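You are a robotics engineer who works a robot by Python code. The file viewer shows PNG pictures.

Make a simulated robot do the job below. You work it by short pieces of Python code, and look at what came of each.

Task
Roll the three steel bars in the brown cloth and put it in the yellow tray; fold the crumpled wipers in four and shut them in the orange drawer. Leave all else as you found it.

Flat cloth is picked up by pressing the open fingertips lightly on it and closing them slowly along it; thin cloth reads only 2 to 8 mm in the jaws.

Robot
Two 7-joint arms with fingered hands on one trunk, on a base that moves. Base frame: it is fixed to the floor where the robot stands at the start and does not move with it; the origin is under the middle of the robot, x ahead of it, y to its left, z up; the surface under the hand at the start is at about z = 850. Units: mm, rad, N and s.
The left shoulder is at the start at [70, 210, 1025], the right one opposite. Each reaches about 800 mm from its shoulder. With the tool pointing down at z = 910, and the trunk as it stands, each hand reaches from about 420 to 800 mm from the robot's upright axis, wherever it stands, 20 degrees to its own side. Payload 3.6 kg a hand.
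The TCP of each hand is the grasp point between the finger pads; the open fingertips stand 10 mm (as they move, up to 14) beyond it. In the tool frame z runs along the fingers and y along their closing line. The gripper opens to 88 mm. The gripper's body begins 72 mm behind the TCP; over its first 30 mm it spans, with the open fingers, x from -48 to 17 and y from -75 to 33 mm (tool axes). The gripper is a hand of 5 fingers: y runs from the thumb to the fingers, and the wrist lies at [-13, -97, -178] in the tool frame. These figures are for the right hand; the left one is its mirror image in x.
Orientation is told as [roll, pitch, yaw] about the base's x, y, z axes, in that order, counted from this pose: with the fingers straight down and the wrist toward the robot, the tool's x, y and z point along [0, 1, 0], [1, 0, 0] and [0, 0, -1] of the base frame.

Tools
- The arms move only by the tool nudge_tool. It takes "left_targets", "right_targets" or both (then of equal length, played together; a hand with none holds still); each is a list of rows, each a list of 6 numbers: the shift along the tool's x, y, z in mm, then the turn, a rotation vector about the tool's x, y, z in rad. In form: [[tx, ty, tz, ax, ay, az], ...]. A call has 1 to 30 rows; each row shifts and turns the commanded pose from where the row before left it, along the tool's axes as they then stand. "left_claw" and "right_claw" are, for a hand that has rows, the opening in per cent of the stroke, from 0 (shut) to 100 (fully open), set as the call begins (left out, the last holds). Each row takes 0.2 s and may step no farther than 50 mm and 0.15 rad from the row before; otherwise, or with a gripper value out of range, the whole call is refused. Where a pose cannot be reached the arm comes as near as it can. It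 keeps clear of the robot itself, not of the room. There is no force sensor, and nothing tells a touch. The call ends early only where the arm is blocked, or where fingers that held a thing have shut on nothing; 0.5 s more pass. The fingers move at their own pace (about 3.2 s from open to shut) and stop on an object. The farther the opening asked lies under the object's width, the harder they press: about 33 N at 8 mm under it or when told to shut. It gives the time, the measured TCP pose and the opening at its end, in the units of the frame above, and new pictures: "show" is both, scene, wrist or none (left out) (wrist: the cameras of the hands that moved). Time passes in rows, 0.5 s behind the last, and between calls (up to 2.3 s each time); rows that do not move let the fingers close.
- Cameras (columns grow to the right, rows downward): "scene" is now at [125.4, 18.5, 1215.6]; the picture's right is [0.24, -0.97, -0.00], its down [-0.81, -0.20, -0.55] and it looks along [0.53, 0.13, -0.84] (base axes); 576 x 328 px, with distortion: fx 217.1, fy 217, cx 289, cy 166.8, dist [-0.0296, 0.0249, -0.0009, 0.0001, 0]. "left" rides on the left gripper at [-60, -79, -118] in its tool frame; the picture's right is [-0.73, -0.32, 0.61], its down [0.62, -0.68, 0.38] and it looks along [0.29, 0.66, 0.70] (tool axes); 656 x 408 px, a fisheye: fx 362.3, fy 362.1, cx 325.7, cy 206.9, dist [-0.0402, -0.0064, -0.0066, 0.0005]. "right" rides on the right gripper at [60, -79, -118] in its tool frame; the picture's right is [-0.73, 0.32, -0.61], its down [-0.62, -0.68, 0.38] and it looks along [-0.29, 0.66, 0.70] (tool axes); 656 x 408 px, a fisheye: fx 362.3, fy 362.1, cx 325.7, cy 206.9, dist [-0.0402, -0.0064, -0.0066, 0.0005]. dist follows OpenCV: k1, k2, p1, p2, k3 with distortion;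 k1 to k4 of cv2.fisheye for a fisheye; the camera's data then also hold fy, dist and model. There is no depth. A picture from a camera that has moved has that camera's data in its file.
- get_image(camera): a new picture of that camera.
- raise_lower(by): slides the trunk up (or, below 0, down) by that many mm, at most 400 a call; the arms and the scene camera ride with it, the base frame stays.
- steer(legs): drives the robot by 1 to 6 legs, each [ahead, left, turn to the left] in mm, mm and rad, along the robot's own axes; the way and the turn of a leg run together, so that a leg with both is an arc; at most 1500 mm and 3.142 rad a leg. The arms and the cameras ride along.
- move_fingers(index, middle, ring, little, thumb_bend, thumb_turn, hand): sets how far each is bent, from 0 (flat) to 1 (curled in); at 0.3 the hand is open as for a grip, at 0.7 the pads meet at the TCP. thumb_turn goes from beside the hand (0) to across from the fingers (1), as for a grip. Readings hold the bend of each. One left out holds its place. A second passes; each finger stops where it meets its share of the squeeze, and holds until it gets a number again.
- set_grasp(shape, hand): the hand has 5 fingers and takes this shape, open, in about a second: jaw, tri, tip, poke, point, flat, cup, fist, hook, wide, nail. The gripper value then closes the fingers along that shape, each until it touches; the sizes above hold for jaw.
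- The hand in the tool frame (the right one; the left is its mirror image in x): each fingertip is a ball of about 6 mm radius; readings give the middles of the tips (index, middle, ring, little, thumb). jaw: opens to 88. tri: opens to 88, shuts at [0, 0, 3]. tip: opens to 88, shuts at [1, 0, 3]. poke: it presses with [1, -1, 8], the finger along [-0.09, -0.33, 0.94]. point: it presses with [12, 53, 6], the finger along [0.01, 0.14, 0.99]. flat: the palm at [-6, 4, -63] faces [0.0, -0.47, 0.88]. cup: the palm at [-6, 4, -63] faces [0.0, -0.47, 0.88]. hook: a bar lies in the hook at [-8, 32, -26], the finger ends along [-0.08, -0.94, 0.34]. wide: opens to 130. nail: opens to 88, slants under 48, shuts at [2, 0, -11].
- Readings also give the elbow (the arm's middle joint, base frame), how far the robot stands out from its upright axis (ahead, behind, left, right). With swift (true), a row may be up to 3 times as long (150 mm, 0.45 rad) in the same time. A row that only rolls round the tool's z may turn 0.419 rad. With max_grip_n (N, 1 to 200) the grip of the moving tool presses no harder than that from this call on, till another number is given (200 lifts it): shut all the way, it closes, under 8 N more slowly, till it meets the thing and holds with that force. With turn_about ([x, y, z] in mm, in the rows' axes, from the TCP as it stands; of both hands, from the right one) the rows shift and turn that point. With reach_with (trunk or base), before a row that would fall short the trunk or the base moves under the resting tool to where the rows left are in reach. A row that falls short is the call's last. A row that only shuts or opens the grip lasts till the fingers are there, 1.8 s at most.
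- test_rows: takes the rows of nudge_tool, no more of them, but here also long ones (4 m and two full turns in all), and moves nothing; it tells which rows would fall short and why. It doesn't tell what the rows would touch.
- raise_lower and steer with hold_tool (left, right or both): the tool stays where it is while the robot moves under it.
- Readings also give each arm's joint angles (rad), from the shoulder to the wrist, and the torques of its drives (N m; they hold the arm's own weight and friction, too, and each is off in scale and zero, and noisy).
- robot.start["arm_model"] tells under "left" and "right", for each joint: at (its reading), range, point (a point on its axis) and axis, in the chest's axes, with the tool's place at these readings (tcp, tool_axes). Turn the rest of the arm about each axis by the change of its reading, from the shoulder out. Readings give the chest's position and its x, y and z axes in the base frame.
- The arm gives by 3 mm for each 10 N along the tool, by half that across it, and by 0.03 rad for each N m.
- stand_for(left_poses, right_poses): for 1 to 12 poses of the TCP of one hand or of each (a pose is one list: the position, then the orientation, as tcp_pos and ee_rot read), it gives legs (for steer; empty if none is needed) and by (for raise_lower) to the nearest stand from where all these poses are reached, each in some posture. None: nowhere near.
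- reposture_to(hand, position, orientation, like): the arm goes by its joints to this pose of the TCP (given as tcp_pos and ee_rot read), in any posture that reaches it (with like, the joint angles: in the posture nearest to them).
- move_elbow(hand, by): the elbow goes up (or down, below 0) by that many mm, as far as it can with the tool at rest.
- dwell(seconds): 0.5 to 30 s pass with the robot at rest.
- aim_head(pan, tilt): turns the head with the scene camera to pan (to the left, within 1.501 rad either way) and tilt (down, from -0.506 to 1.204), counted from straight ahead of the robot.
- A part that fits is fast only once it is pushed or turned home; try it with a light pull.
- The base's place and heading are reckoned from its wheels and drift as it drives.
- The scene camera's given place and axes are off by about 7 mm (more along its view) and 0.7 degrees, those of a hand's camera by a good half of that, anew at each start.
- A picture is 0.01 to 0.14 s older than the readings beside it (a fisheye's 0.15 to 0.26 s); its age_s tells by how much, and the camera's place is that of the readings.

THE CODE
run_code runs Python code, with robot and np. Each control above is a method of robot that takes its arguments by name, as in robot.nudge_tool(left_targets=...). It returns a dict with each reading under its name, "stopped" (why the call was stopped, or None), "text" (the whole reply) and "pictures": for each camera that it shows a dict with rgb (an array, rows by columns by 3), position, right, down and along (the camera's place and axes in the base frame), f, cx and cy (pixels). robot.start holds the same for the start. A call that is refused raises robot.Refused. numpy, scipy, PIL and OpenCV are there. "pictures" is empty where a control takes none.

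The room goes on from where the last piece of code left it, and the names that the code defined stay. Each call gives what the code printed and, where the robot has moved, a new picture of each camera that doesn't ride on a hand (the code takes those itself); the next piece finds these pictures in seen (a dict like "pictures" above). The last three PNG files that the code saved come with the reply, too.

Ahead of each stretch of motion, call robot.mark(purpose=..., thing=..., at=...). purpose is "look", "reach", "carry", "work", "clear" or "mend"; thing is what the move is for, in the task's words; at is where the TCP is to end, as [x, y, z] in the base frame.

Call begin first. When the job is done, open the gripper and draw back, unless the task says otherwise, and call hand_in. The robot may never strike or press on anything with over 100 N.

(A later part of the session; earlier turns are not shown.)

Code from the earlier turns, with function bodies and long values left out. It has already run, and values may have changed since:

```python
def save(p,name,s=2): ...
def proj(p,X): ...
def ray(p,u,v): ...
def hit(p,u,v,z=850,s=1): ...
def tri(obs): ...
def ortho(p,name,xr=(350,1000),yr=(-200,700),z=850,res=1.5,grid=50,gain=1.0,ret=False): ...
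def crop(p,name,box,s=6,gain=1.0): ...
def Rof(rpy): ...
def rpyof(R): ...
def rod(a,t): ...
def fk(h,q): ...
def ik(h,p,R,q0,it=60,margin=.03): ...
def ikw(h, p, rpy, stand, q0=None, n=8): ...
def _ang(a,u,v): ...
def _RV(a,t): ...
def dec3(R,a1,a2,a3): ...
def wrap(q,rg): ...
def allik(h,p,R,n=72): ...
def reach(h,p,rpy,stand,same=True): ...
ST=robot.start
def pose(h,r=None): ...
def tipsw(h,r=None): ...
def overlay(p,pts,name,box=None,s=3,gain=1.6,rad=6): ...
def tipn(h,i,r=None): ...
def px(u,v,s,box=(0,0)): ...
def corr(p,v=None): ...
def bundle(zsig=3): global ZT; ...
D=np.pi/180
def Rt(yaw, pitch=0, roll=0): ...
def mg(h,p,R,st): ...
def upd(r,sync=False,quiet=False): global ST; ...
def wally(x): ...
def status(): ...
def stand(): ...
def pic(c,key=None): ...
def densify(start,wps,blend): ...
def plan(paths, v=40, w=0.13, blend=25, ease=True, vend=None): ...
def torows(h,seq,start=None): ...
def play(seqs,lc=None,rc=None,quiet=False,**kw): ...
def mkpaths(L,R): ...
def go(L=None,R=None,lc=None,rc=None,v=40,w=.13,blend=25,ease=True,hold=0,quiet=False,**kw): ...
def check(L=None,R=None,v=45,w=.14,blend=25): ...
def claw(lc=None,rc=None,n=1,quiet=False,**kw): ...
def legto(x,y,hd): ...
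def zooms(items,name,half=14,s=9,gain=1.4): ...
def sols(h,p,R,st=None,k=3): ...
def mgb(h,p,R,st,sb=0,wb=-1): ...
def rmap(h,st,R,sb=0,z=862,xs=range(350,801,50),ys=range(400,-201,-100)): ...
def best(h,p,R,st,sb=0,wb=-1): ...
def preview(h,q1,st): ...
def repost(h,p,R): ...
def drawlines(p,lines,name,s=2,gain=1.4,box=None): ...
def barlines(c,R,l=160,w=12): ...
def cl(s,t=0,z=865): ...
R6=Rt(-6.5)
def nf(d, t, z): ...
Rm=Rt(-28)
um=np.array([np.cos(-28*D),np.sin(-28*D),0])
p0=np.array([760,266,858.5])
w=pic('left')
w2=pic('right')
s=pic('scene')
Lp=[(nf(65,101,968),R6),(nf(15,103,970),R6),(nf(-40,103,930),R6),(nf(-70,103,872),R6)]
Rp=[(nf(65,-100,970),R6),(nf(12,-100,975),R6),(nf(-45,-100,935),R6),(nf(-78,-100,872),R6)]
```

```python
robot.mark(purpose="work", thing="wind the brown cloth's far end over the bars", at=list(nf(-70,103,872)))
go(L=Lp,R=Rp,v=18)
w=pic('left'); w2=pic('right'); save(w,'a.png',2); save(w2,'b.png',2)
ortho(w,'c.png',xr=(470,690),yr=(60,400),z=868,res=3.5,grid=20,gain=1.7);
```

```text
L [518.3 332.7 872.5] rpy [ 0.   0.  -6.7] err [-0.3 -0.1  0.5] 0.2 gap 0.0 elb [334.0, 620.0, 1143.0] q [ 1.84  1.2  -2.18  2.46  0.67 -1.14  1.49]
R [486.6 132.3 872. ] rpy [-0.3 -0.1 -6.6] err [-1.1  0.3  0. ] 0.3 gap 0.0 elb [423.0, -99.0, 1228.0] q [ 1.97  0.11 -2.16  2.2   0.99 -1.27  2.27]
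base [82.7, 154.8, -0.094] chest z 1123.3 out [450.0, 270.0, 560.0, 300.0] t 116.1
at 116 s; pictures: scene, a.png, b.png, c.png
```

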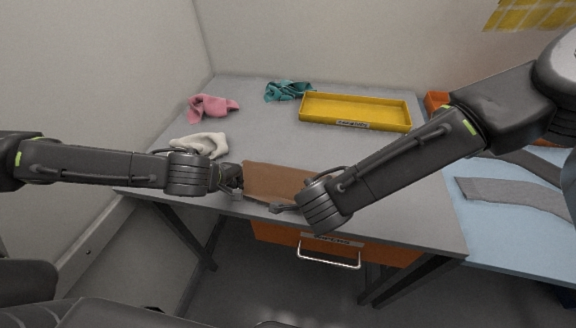

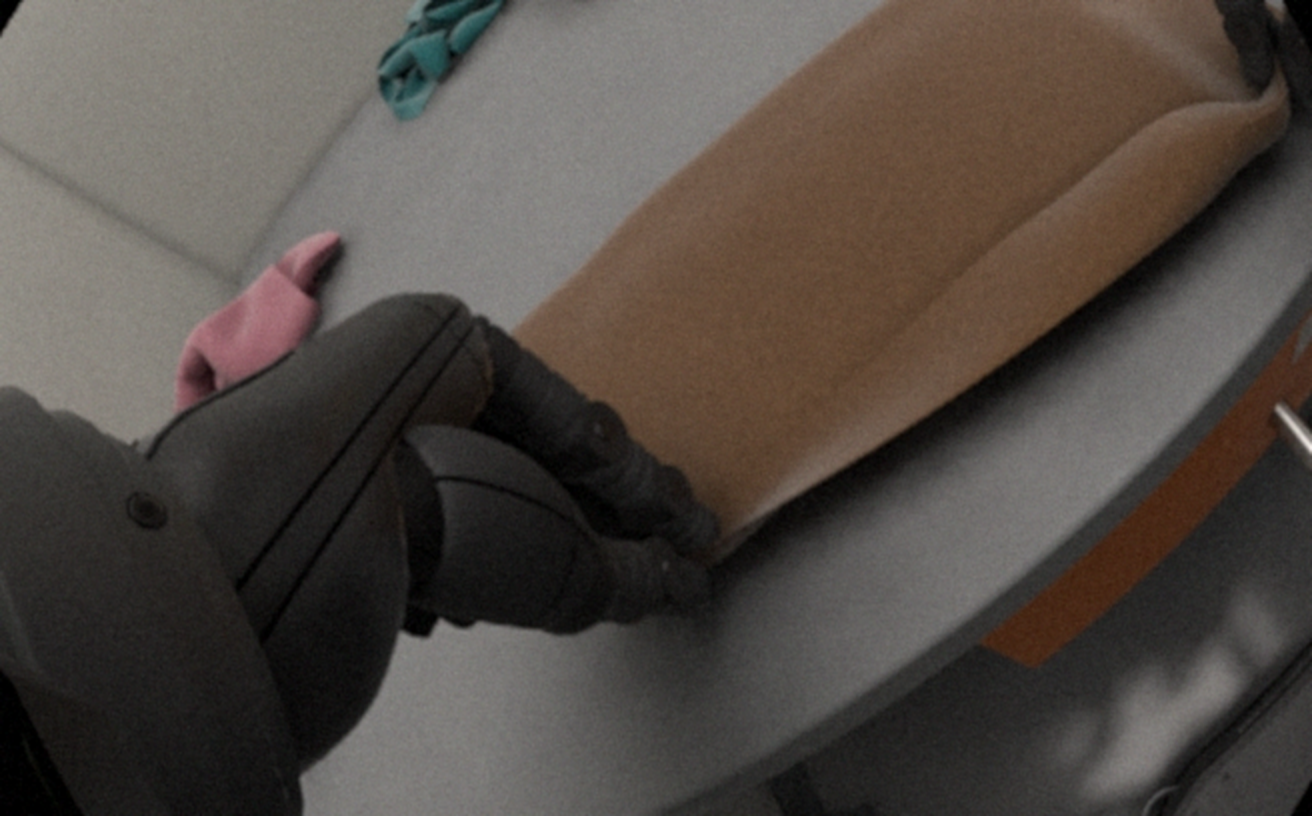

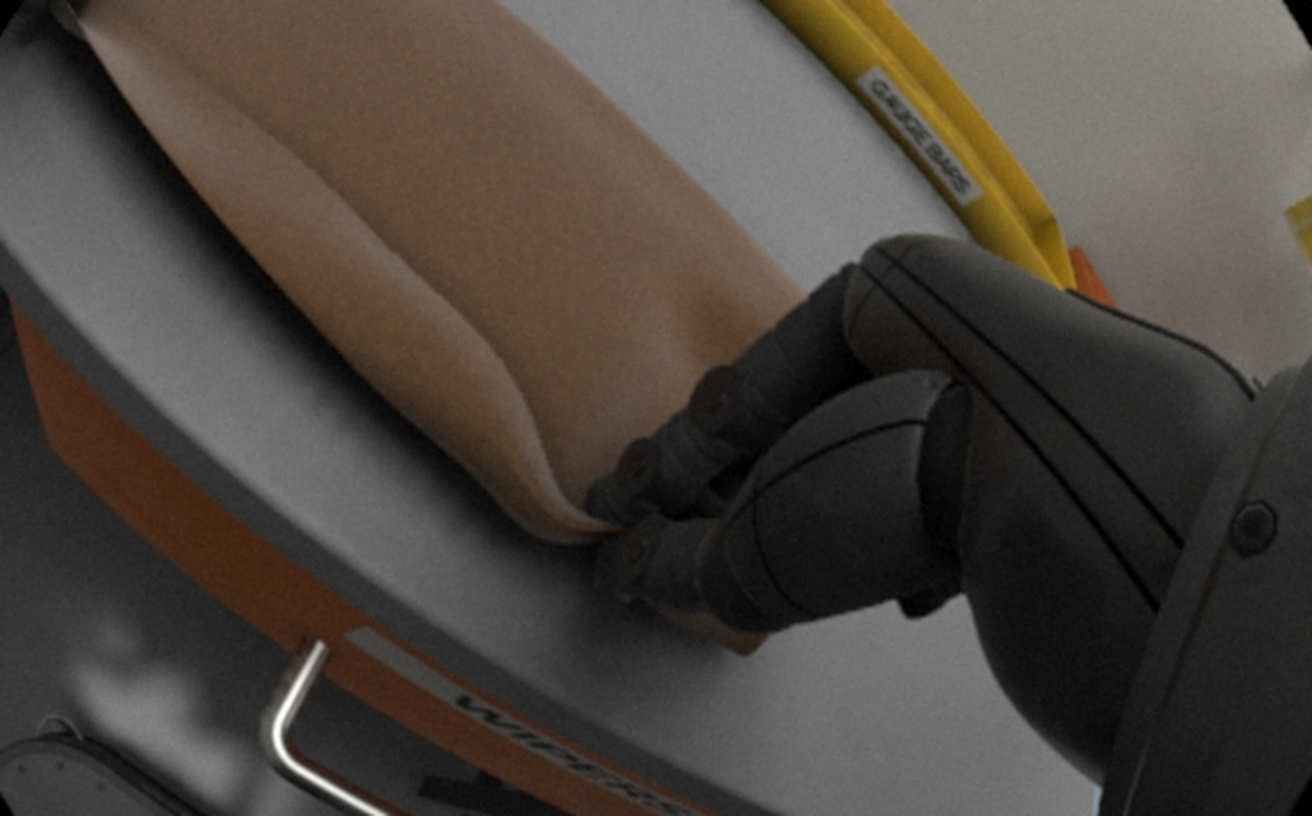

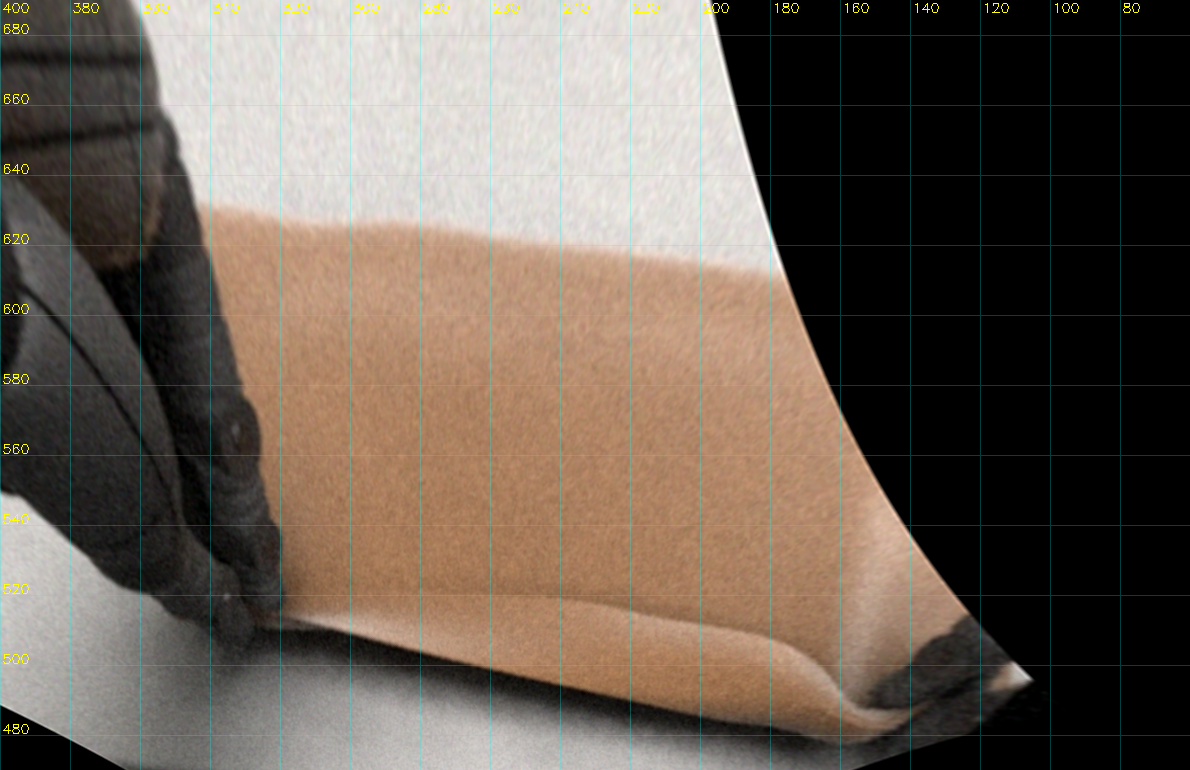

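```python
robot.mark(purpose="clear", thing="far end of the brown cloth", at=list(nf(-70,103,910)))
go(L=[(nf(-71,103,873),R6,1),(nf(-66,105,912),R6,12)],R=[(nf(-83,-100,873),R6,1.6),(nf(-78,-100,912),R6,12)],lc=28,rc=28,blend=3,quiet=True)
w=pic('left'); ortho(w,'a.png',xr=(460,690),yr=(60,400),z=860,res=3.5,grid=20,gain=1.7);
robot.mark(purpose="reach", thing="bundle of bars in the brown cloth", at=[592,215,905])
RPR=Rt(-6.5,0,4)
Lp=[([620,420,965],Rt(-15))]; Rp=[([590,212,905],RPR)]
check(L=Lp,R=Rp+[([592,212,863],RPR)] if False else Rp)
go(L=Lp,R=Rp,rc=72,v=22)
w=pic('left'); w2=pic('right'); s=pic('scene')
ortho(w2,'b.png',xr=(460,690),yr=(60,400),z=866,res=3.5,grid=20,gain=1.7);save(w,'c.png',2)
```

```text
every row is in reach
left fingertips at the last pose, as now bent (base frame): [[637.0, 408.0, 961.0], [641.0, 422.0, 962.0], [619.0, 442.0, 1012.0], [621.0, 452.0, 1017.0], [599.0, 425.0, 962.0]]
right fingertips at the last pose, as now bent (base frame): [[609.0, 217.0, 903.0], [608.0, 203.0, 902.0], [580.0, 189.0, 950.0], [578.0, 180.0, 955.0], [568.0, 215.0, 903.0]]
L [619.9 419.9 965.6] rpy [ -0.3   0.1 -14.8] err [-0.1 -0.1  0.6] 0.4 gap 28.3 elb [297.0, 637.0, 1161.0] q [ 2.08  1.32 -2.08  2.03  1.31 -0.96  0.64]
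R [589.  212.2 905.1] rpy [ 3.8  0.1 -6.5] err [-1.   0.2  0.1] 0.2 gap 71.5 elb [430.0, -56.0, 1217.0] q [ 1.92 -0.02 -2.06  1.7   1.17 -1.12  1.94]
base [82.6, 154.8, -0.094] chest z 1124.1 out [560.0, 270.0, 570.0, 270.0] t 121.1
at 121 s; pictures: scene, a.png, b.png, c.png
```

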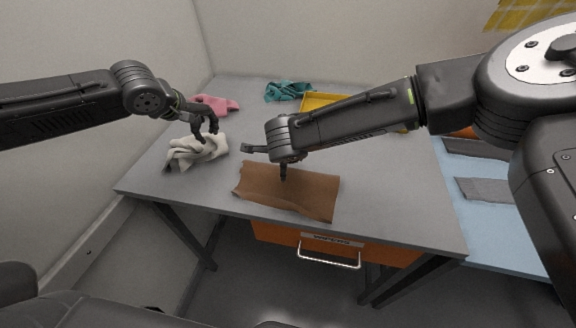

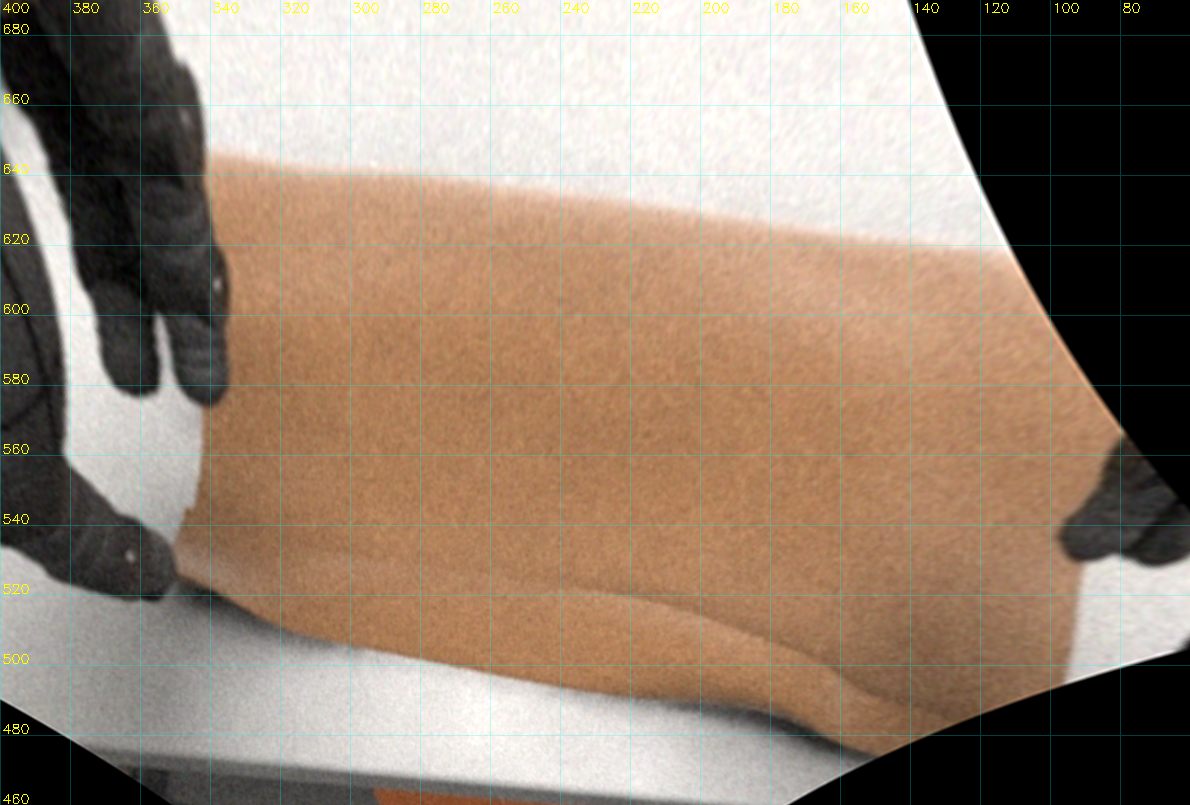

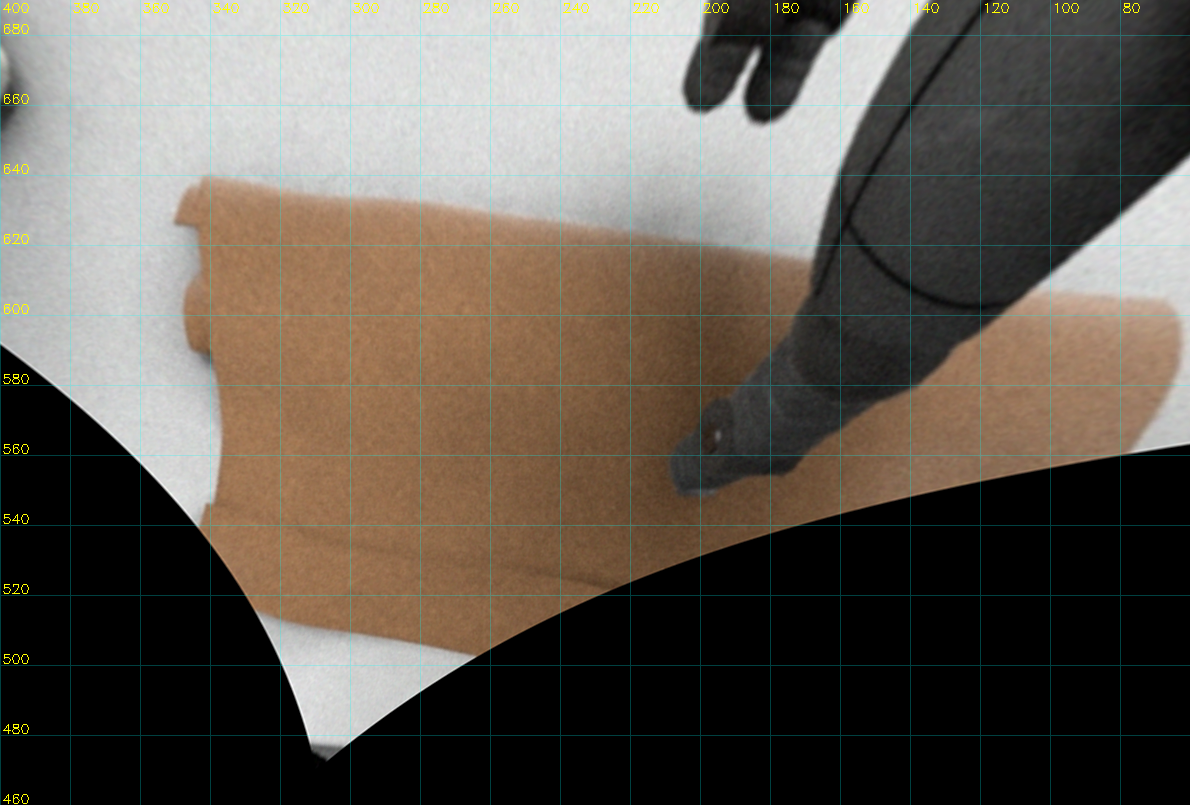

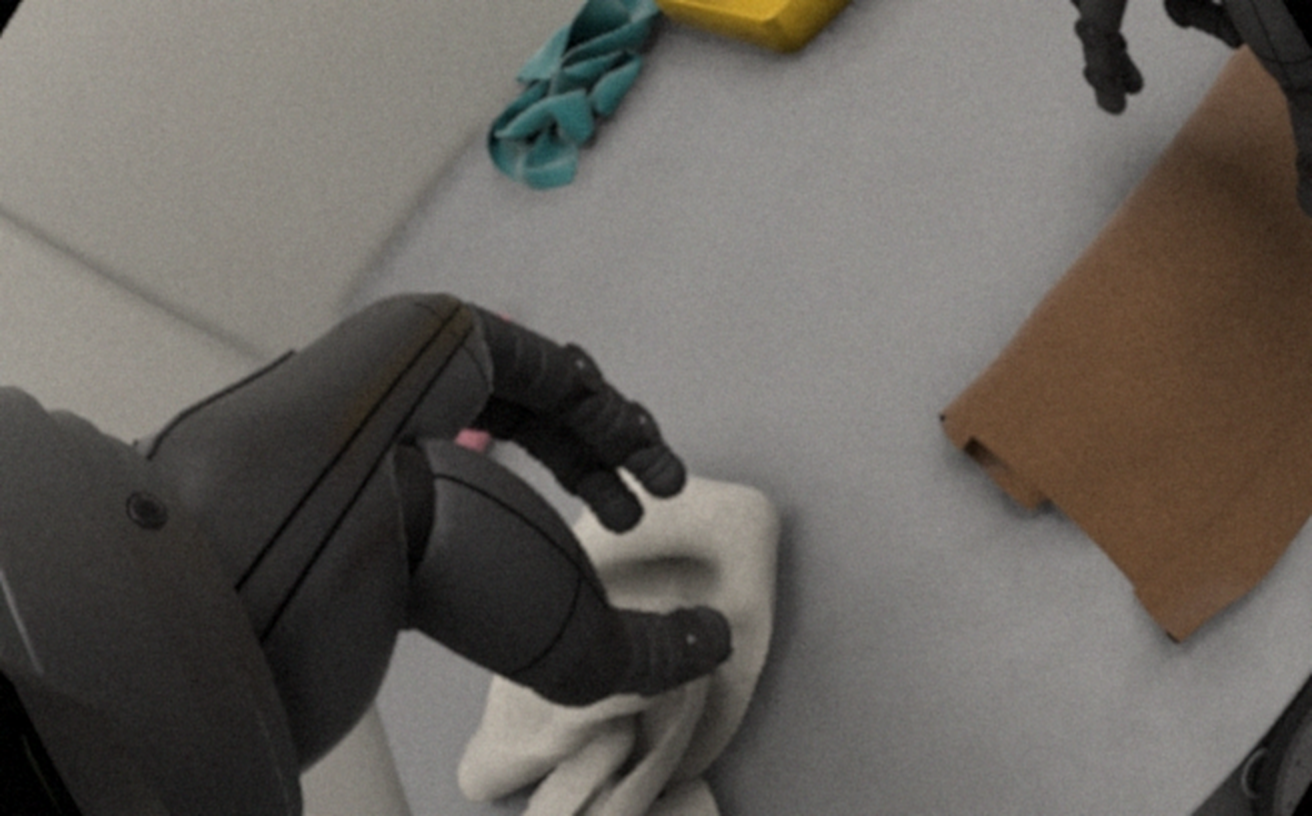

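```python
RPR=Rt(-6.5,0,2)
go(R=[([599,213,878],RPR,14),([599,213,862.5],RPR,5)],blend=0)
claw(rc=20,max_grip_n=20)
print(ST['right_fingertips'])
robot.mark(purpose="work", thing="roll the brown cloth's tail under the bundle", at=[595,213,890])
go(R=[([595,213,892],RPR,6)])
print(ST['right_fingertips'])
w=pic('left'); w2=pic('right'); save(w,'a.png',2); save(w2,'b.png',2);s=pic('scene');crop(s,'c.png',(210,130,360,235),8,1.5)
```

```text
L [620.  419.9 965.3] rpy [ -0.3   0.1 -14.8] err [ 0.  -0.1  0.3] 0.4 gap 28.3 elb [297.0, 637.0, 1160.0] q [ 2.08  1.32 -2.08  2.03  1.31 -0.96  0.64]
R [598.  213.1 862.4] rpy [ 2.  -0.1 -6.5] err [-1.   0.1 -0.1] 0.1 gap 71.5 elb [442.0, -58.0, 1160.0] q [ 1.73 -0.02 -2.    1.61  1.02 -1.21  1.88]
base [82.7, 154.8, -0.094] chest z 1123.4 out [570.0, 270.0, 570.0, 270.0] t 122.9
L [620.  420.  965.3] rpy [ -0.3   0.1 -14.8] err [0.  0.  0.3] 0.4 gap 28.3 elb [297.0, 637.0, 1160.0] q [ 2.08  1.32 -2.08  2.03  1.31 -0.96  0.64]
R [598.  213.2 862.6] rpy [ 2.1  0.  -6.5] err [-1.   0.2  0.1] 0.1 gap 34.3 elb [442.0, -58.0, 1160.0] q [ 1.73 -0.02 -2.    1.61  1.02 -1.21  1.88]
base [82.6, 154.8, -0.094] chest z 1123.3 out [560.0, 270.0, 570.0, 270.0] t 124.8
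[[8.0, 25.1, 3.4], [-7.3, 24.4, 4.1], [-20.9, -6.1, -51.5], [-29.8, -6.6, -56.5], [-0.7, -29.5, 3.6]]
L [620.4 420.  965.1] rpy [ -0.3   0.1 -14.8] err [0.4 0.  0.1] 0.4 gap 28.3 elb [297.0, 637.0, 1160.0] q [ 2.08  1.32 -2.08  2.03  1.31 -0.96  0.64]
R [593.9 212.5 891.7] rpy [ 2.1 -0.1 -6.5] err [-1.1 -0.5 -0.3] 0.2 gap 30.6 elb [439.0, -65.0, 1176.0] q [ 1.78  0.   -1.95  1.66  1.06 -1.25  1.86]
base [82.7, 154.8, -0.094] chest z 1123.3 out [560.0, 270.0, 570.0, 270.0] t 127.1
[[7.6, 23.4, 4.8], [-7.3, 22.5, 4.5], [-20.7, -2.6, -55.4], [-31.4, -4.8, -59.5], [-1.4, -29.6, 3.3]]
at 128 s; pictures: scene, a.png, b.png, c.png
```

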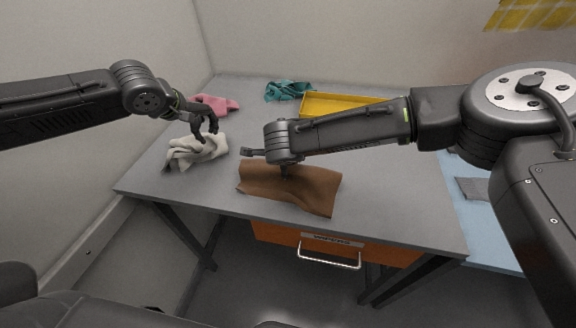

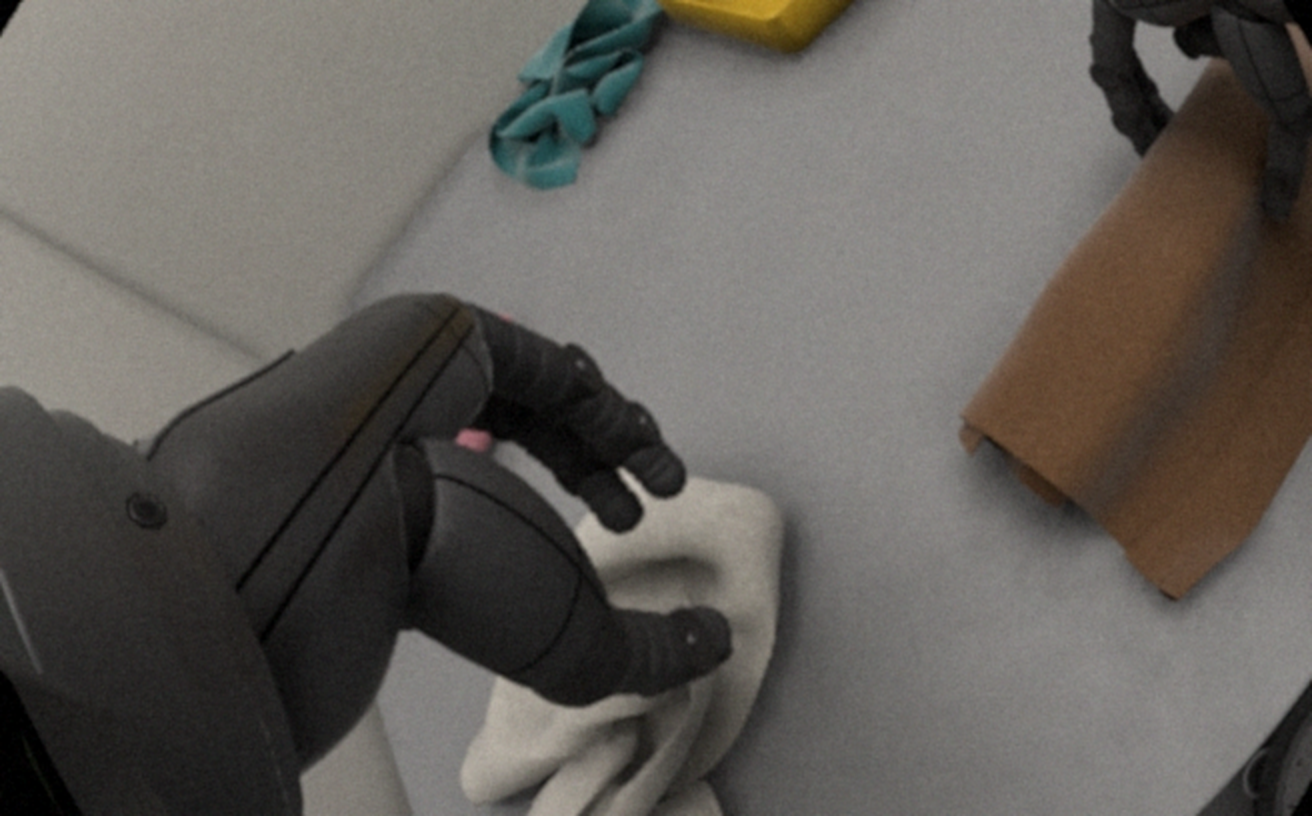

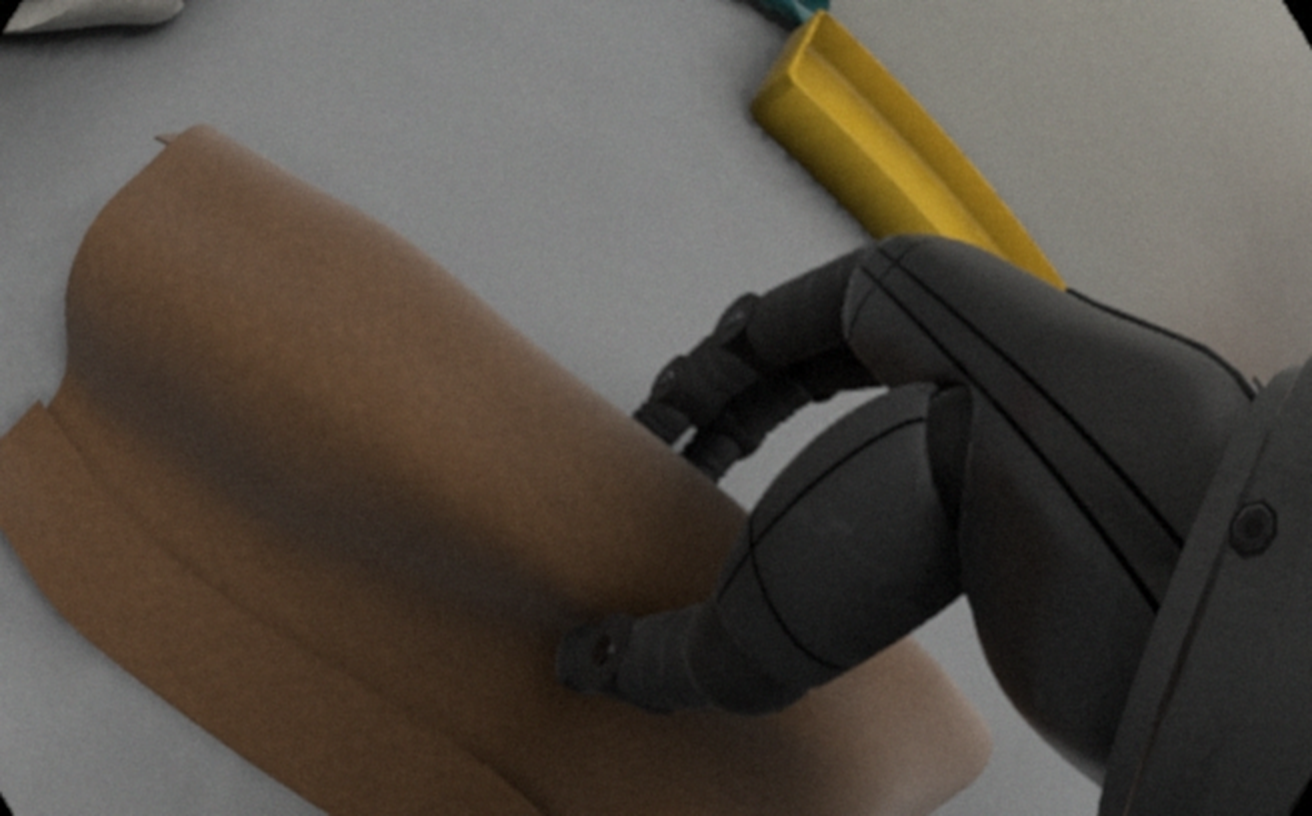

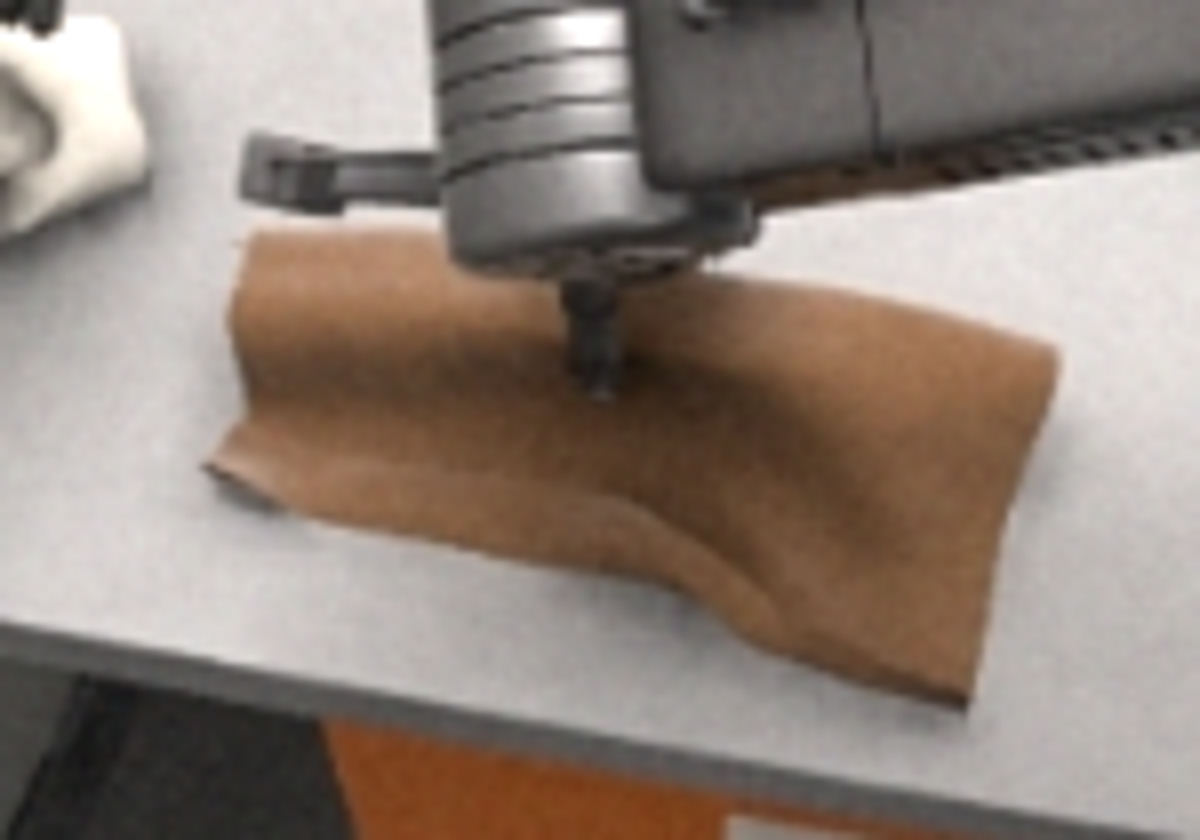

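```python
print(ST['right_joint torques'])
Rp=[([610,200,930],RPR),([680,160,985],RPR)]
check(R=Rp)
go(R=Rp,v=16)
print(ST['right_fingertips'],ST['right_joint torques'])
w=pic('left'); w2=pic('right'); save(w,'a.png',2); save(w2,'b.png',2);s=pic('scene');crop(s,'c.png',(220,80,380,200),8,1.5)
```

```text
[16.99, 2.03, 7.97, -2.33, -1.26, -0.09, 0.14]
every row is in reach
right fingertips at the last pose, as now bent (base frame): [[702.0, 165.0, 982.0], [701.0, 150.0, 981.0], [673.0, 137.0, 1039.0], [670.0, 127.0, 1044.0], [649.0, 162.0, 982.0]]
L [620.4 420.1 965. ] rpy [ -0.3   0.1 -14.8] err [0.4 0.1 0. ] 0.4 gap 28.3 elb [297.0, 638.0, 1160.0] q [ 2.08  1.32 -2.08  2.03  1.31 -0.96  0.64]
R [678.9 159.5 984.9] rpy [ 2.1  0.  -6.5] err [-1.1 -0.5 -0.1] 0.1 gap 30.6 elb [430.0, -100.0, 1208.0] q [ 1.88  0.12 -1.85  1.43  1.26 -1.2   1.45]
base [82.7, 154.8, -0.094] chest z 1123.2 out [640.0, 270.0, 570.0, 280.0] t 130.1
[[7.6, 23.4, 4.8], [-7.3, 22.5, 4.5], [-20.7, -2.6, -55.4], [-31.4, -4.8, -59.5], [-1.4, -29.6, 3.3]] [17.79, 2.37, 7.85, -3.71, -1.2, 0.38, 0.12]
at 131 s; pictures: scene, a.png, b.png, c.png
```

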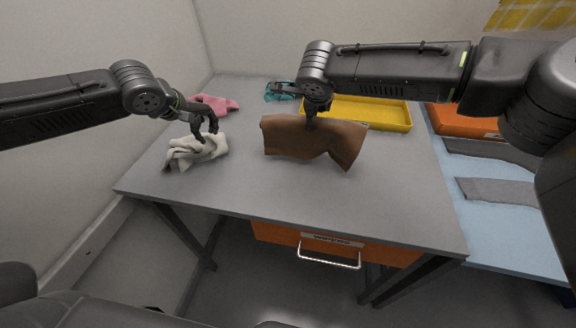

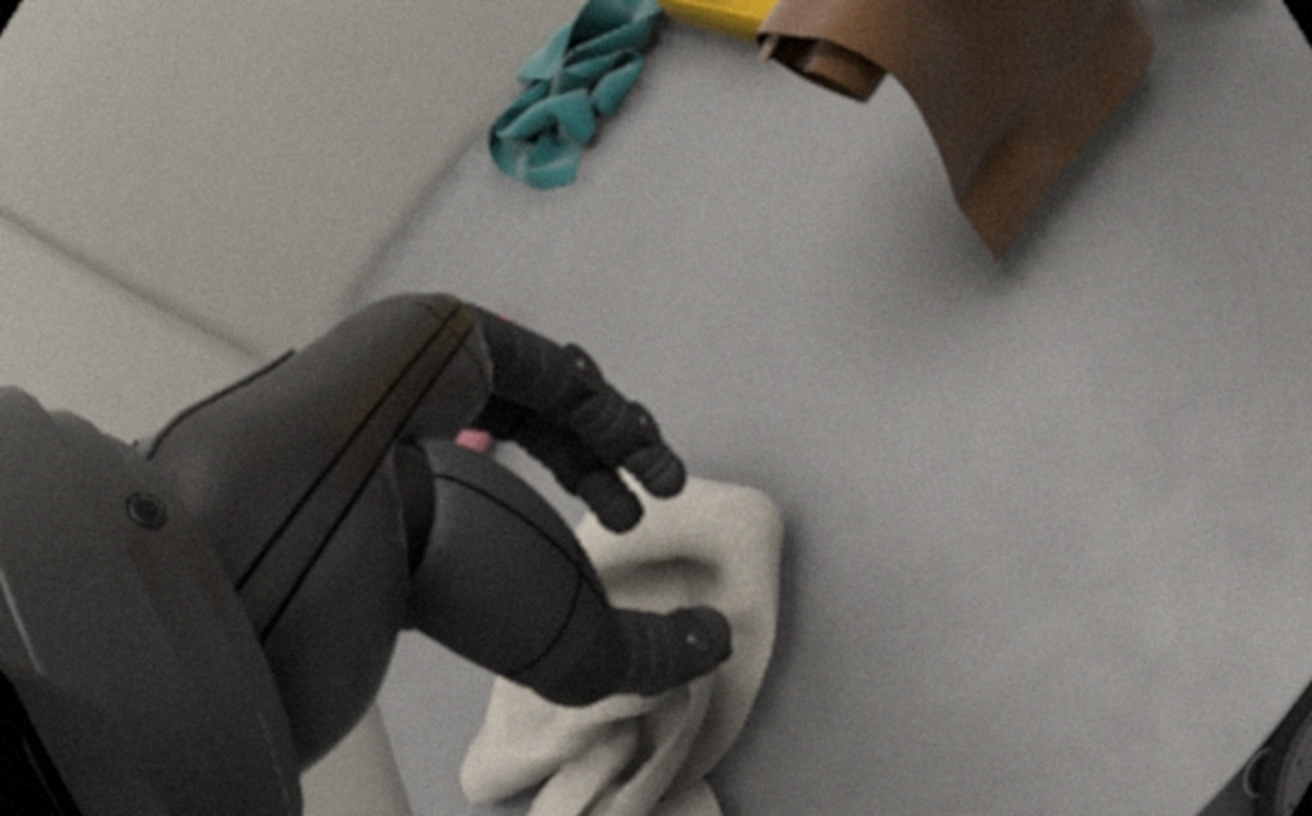

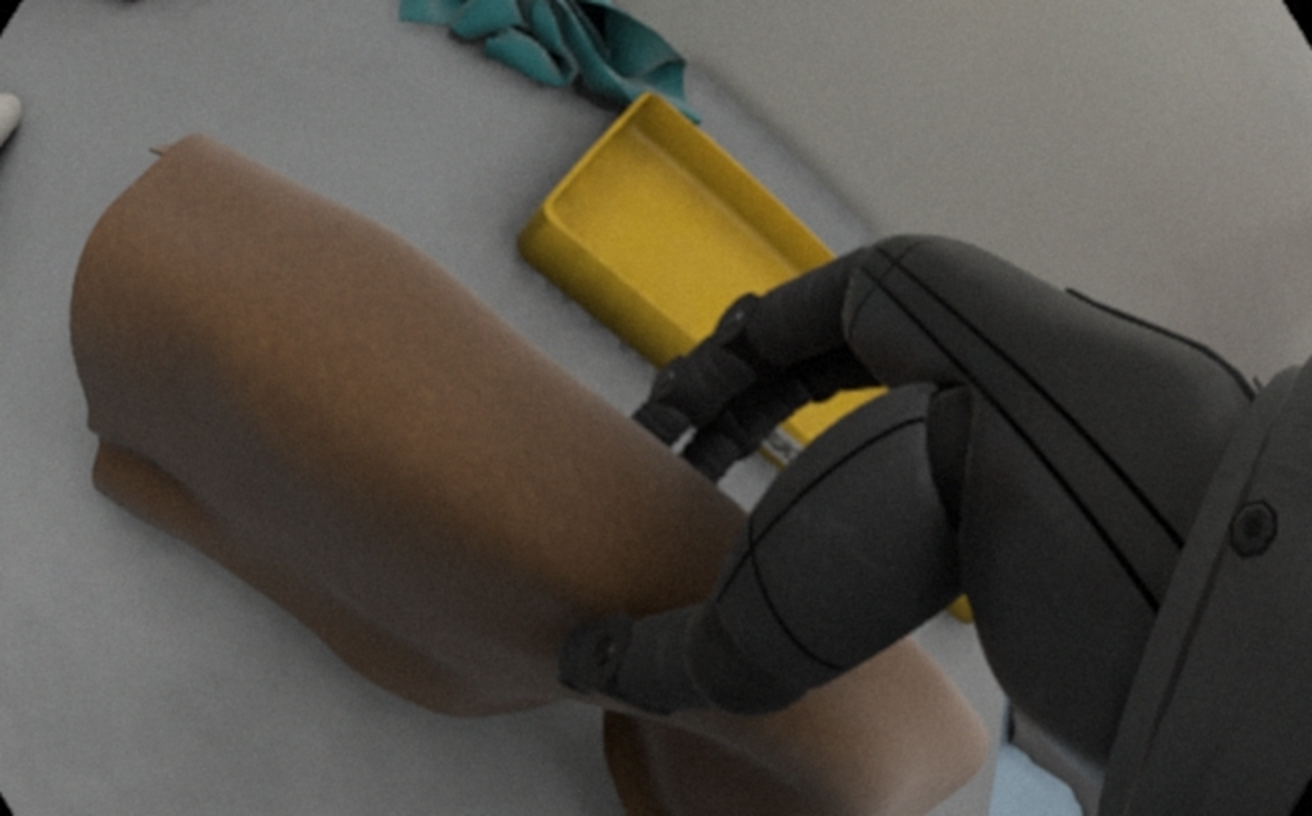

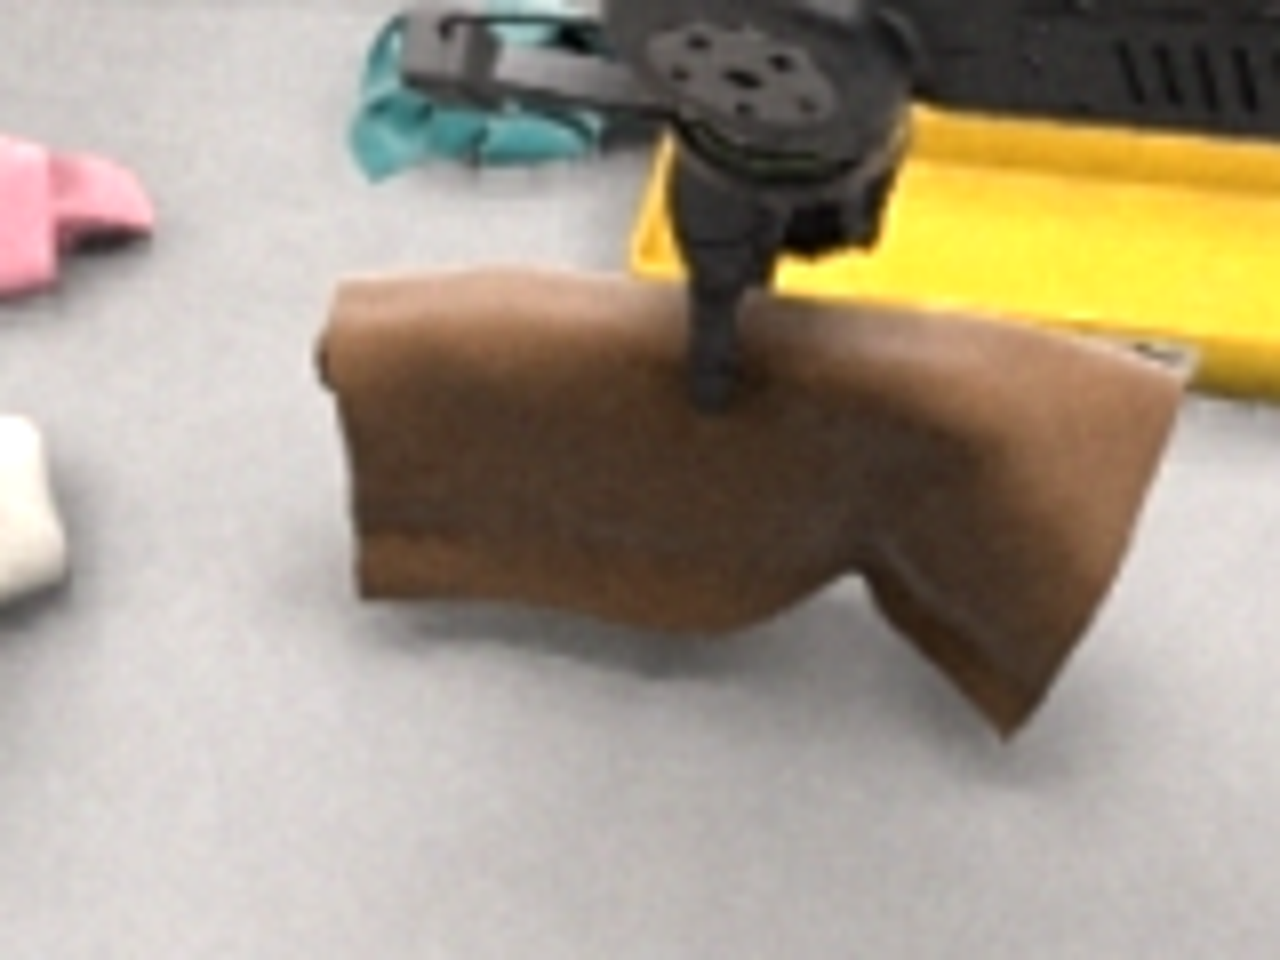

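```python
Rr=Rt(-5.5,0,2)
Rp=[([725,110,985],Rr,20),([690,108,950],Rr,12),([640,109,905],Rr,12),([600,112,878],Rr,10),([570,115,871],Rr,8),([566,115.4,864.5],Rr,4)]
check(R=Rp)
robot.mark(purpose="work", thing="roll the brown cloth's tail under the bundle", at=[566,115,864.5])
go(R=Rp,blend=15)
print(ST['right_fingertips'])
w=pic('left'); w2=pic('right'); save(w,'a.png',2); save(w2,'b.png',2);s=pic('scene');crop(s,'c.png',(240,130,400,240),8,1.5)
```

```text
every row is in reach
right fingertips at the last pose, as now bent (base frame): [[589.0, 121.0, 861.0], [587.0, 106.0, 860.0], [560.0, 93.0, 919.0], [557.0, 83.0, 924.0], [535.0, 117.0, 862.0]]
L [620.3 420.  965.1] rpy [ -0.3   0.1 -14.8] err [0.3 0.  0.1] 0.4 gap 28.3 elb [297.0, 638.0, 1160.0] q [ 2.08  1.32 -2.08  2.03  1.31 -0.96  0.64]
R [564.8 115.  864.6] rpy [ 1.9  0.1 -5.4] err [-1.2 -0.4  0.1] 0.2 gap 30.4 elb [425.0, -158.0, 1166.0] q [ 1.76  0.31 -2.03  1.98  0.88 -1.24  1.91]
base [82.7, 154.8, -0.094] chest z 1123.5 out [560.0, 270.0, 570.0, 340.0] t 136.8
[[8.0, 21.8, 4.1], [-6.3, 23.2, 4.2], [-20.7, -2.6, -55.4], [-31.4, -4.8, -59.5], [-1.4, -29.6, 3.3]]
at 137 s; pictures: scene, a.png, b.png, c.png
```

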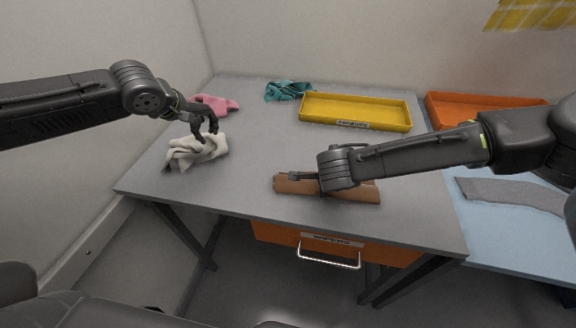

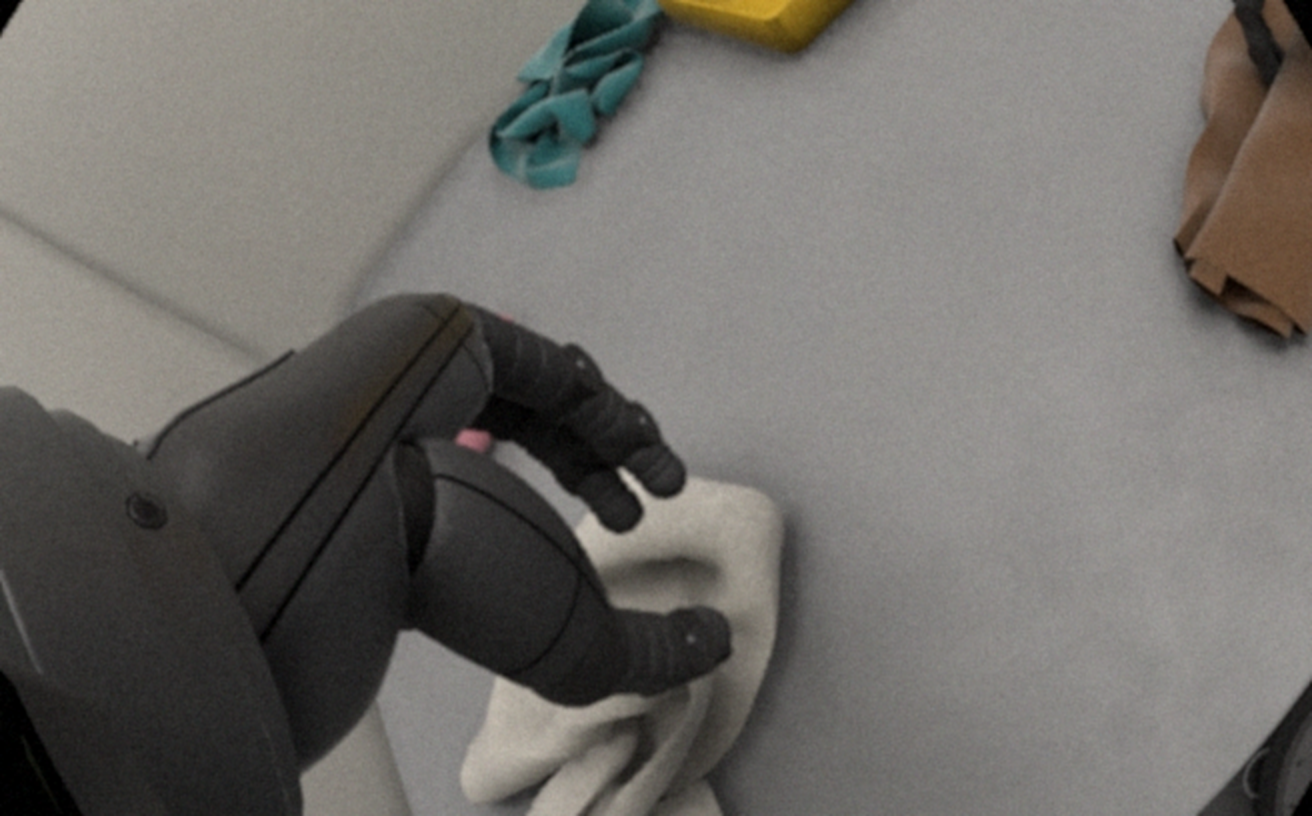

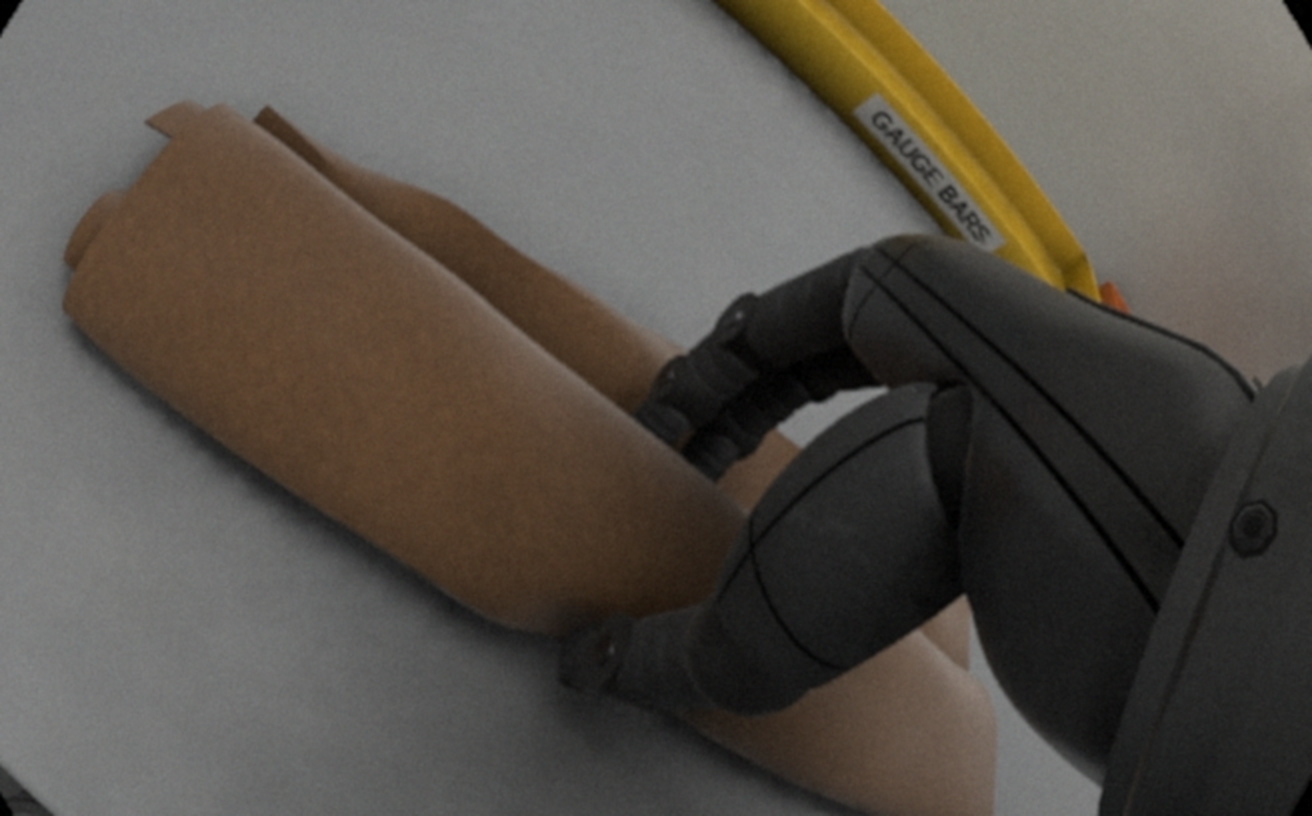

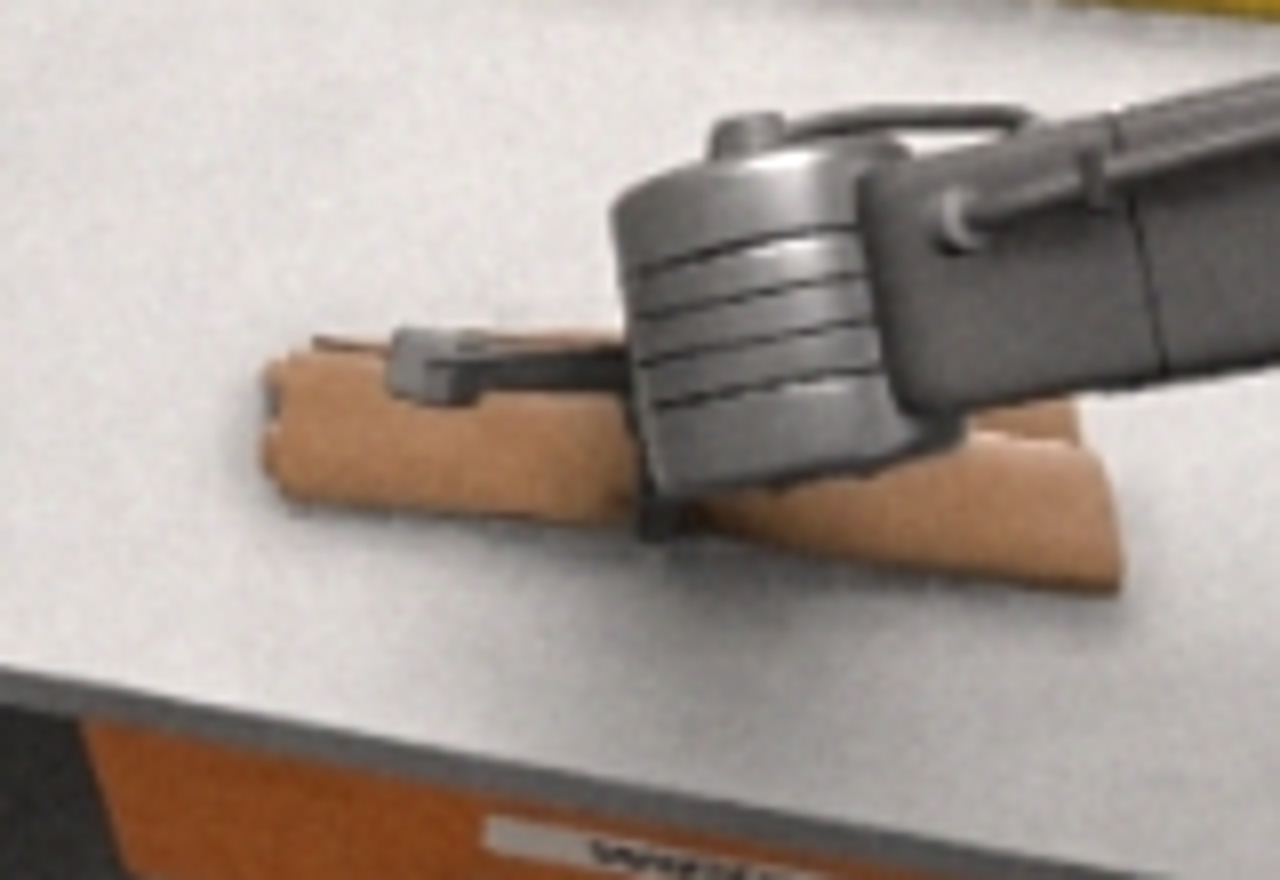

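```python
ortho(w2,'a.png',xr=(500,680),yr=(-60,290),z=855,res=4,grid=20,gain=1.7);ortho(w,'b.png',xr=(500,680),yr=(-60,290),z=855,res=4,grid=20,gain=1.7);crop(w,'c.png',(556,0,656,190),7,1.9)
```

```text
at 137 s; pictures: a.png, b.png, c.png
```

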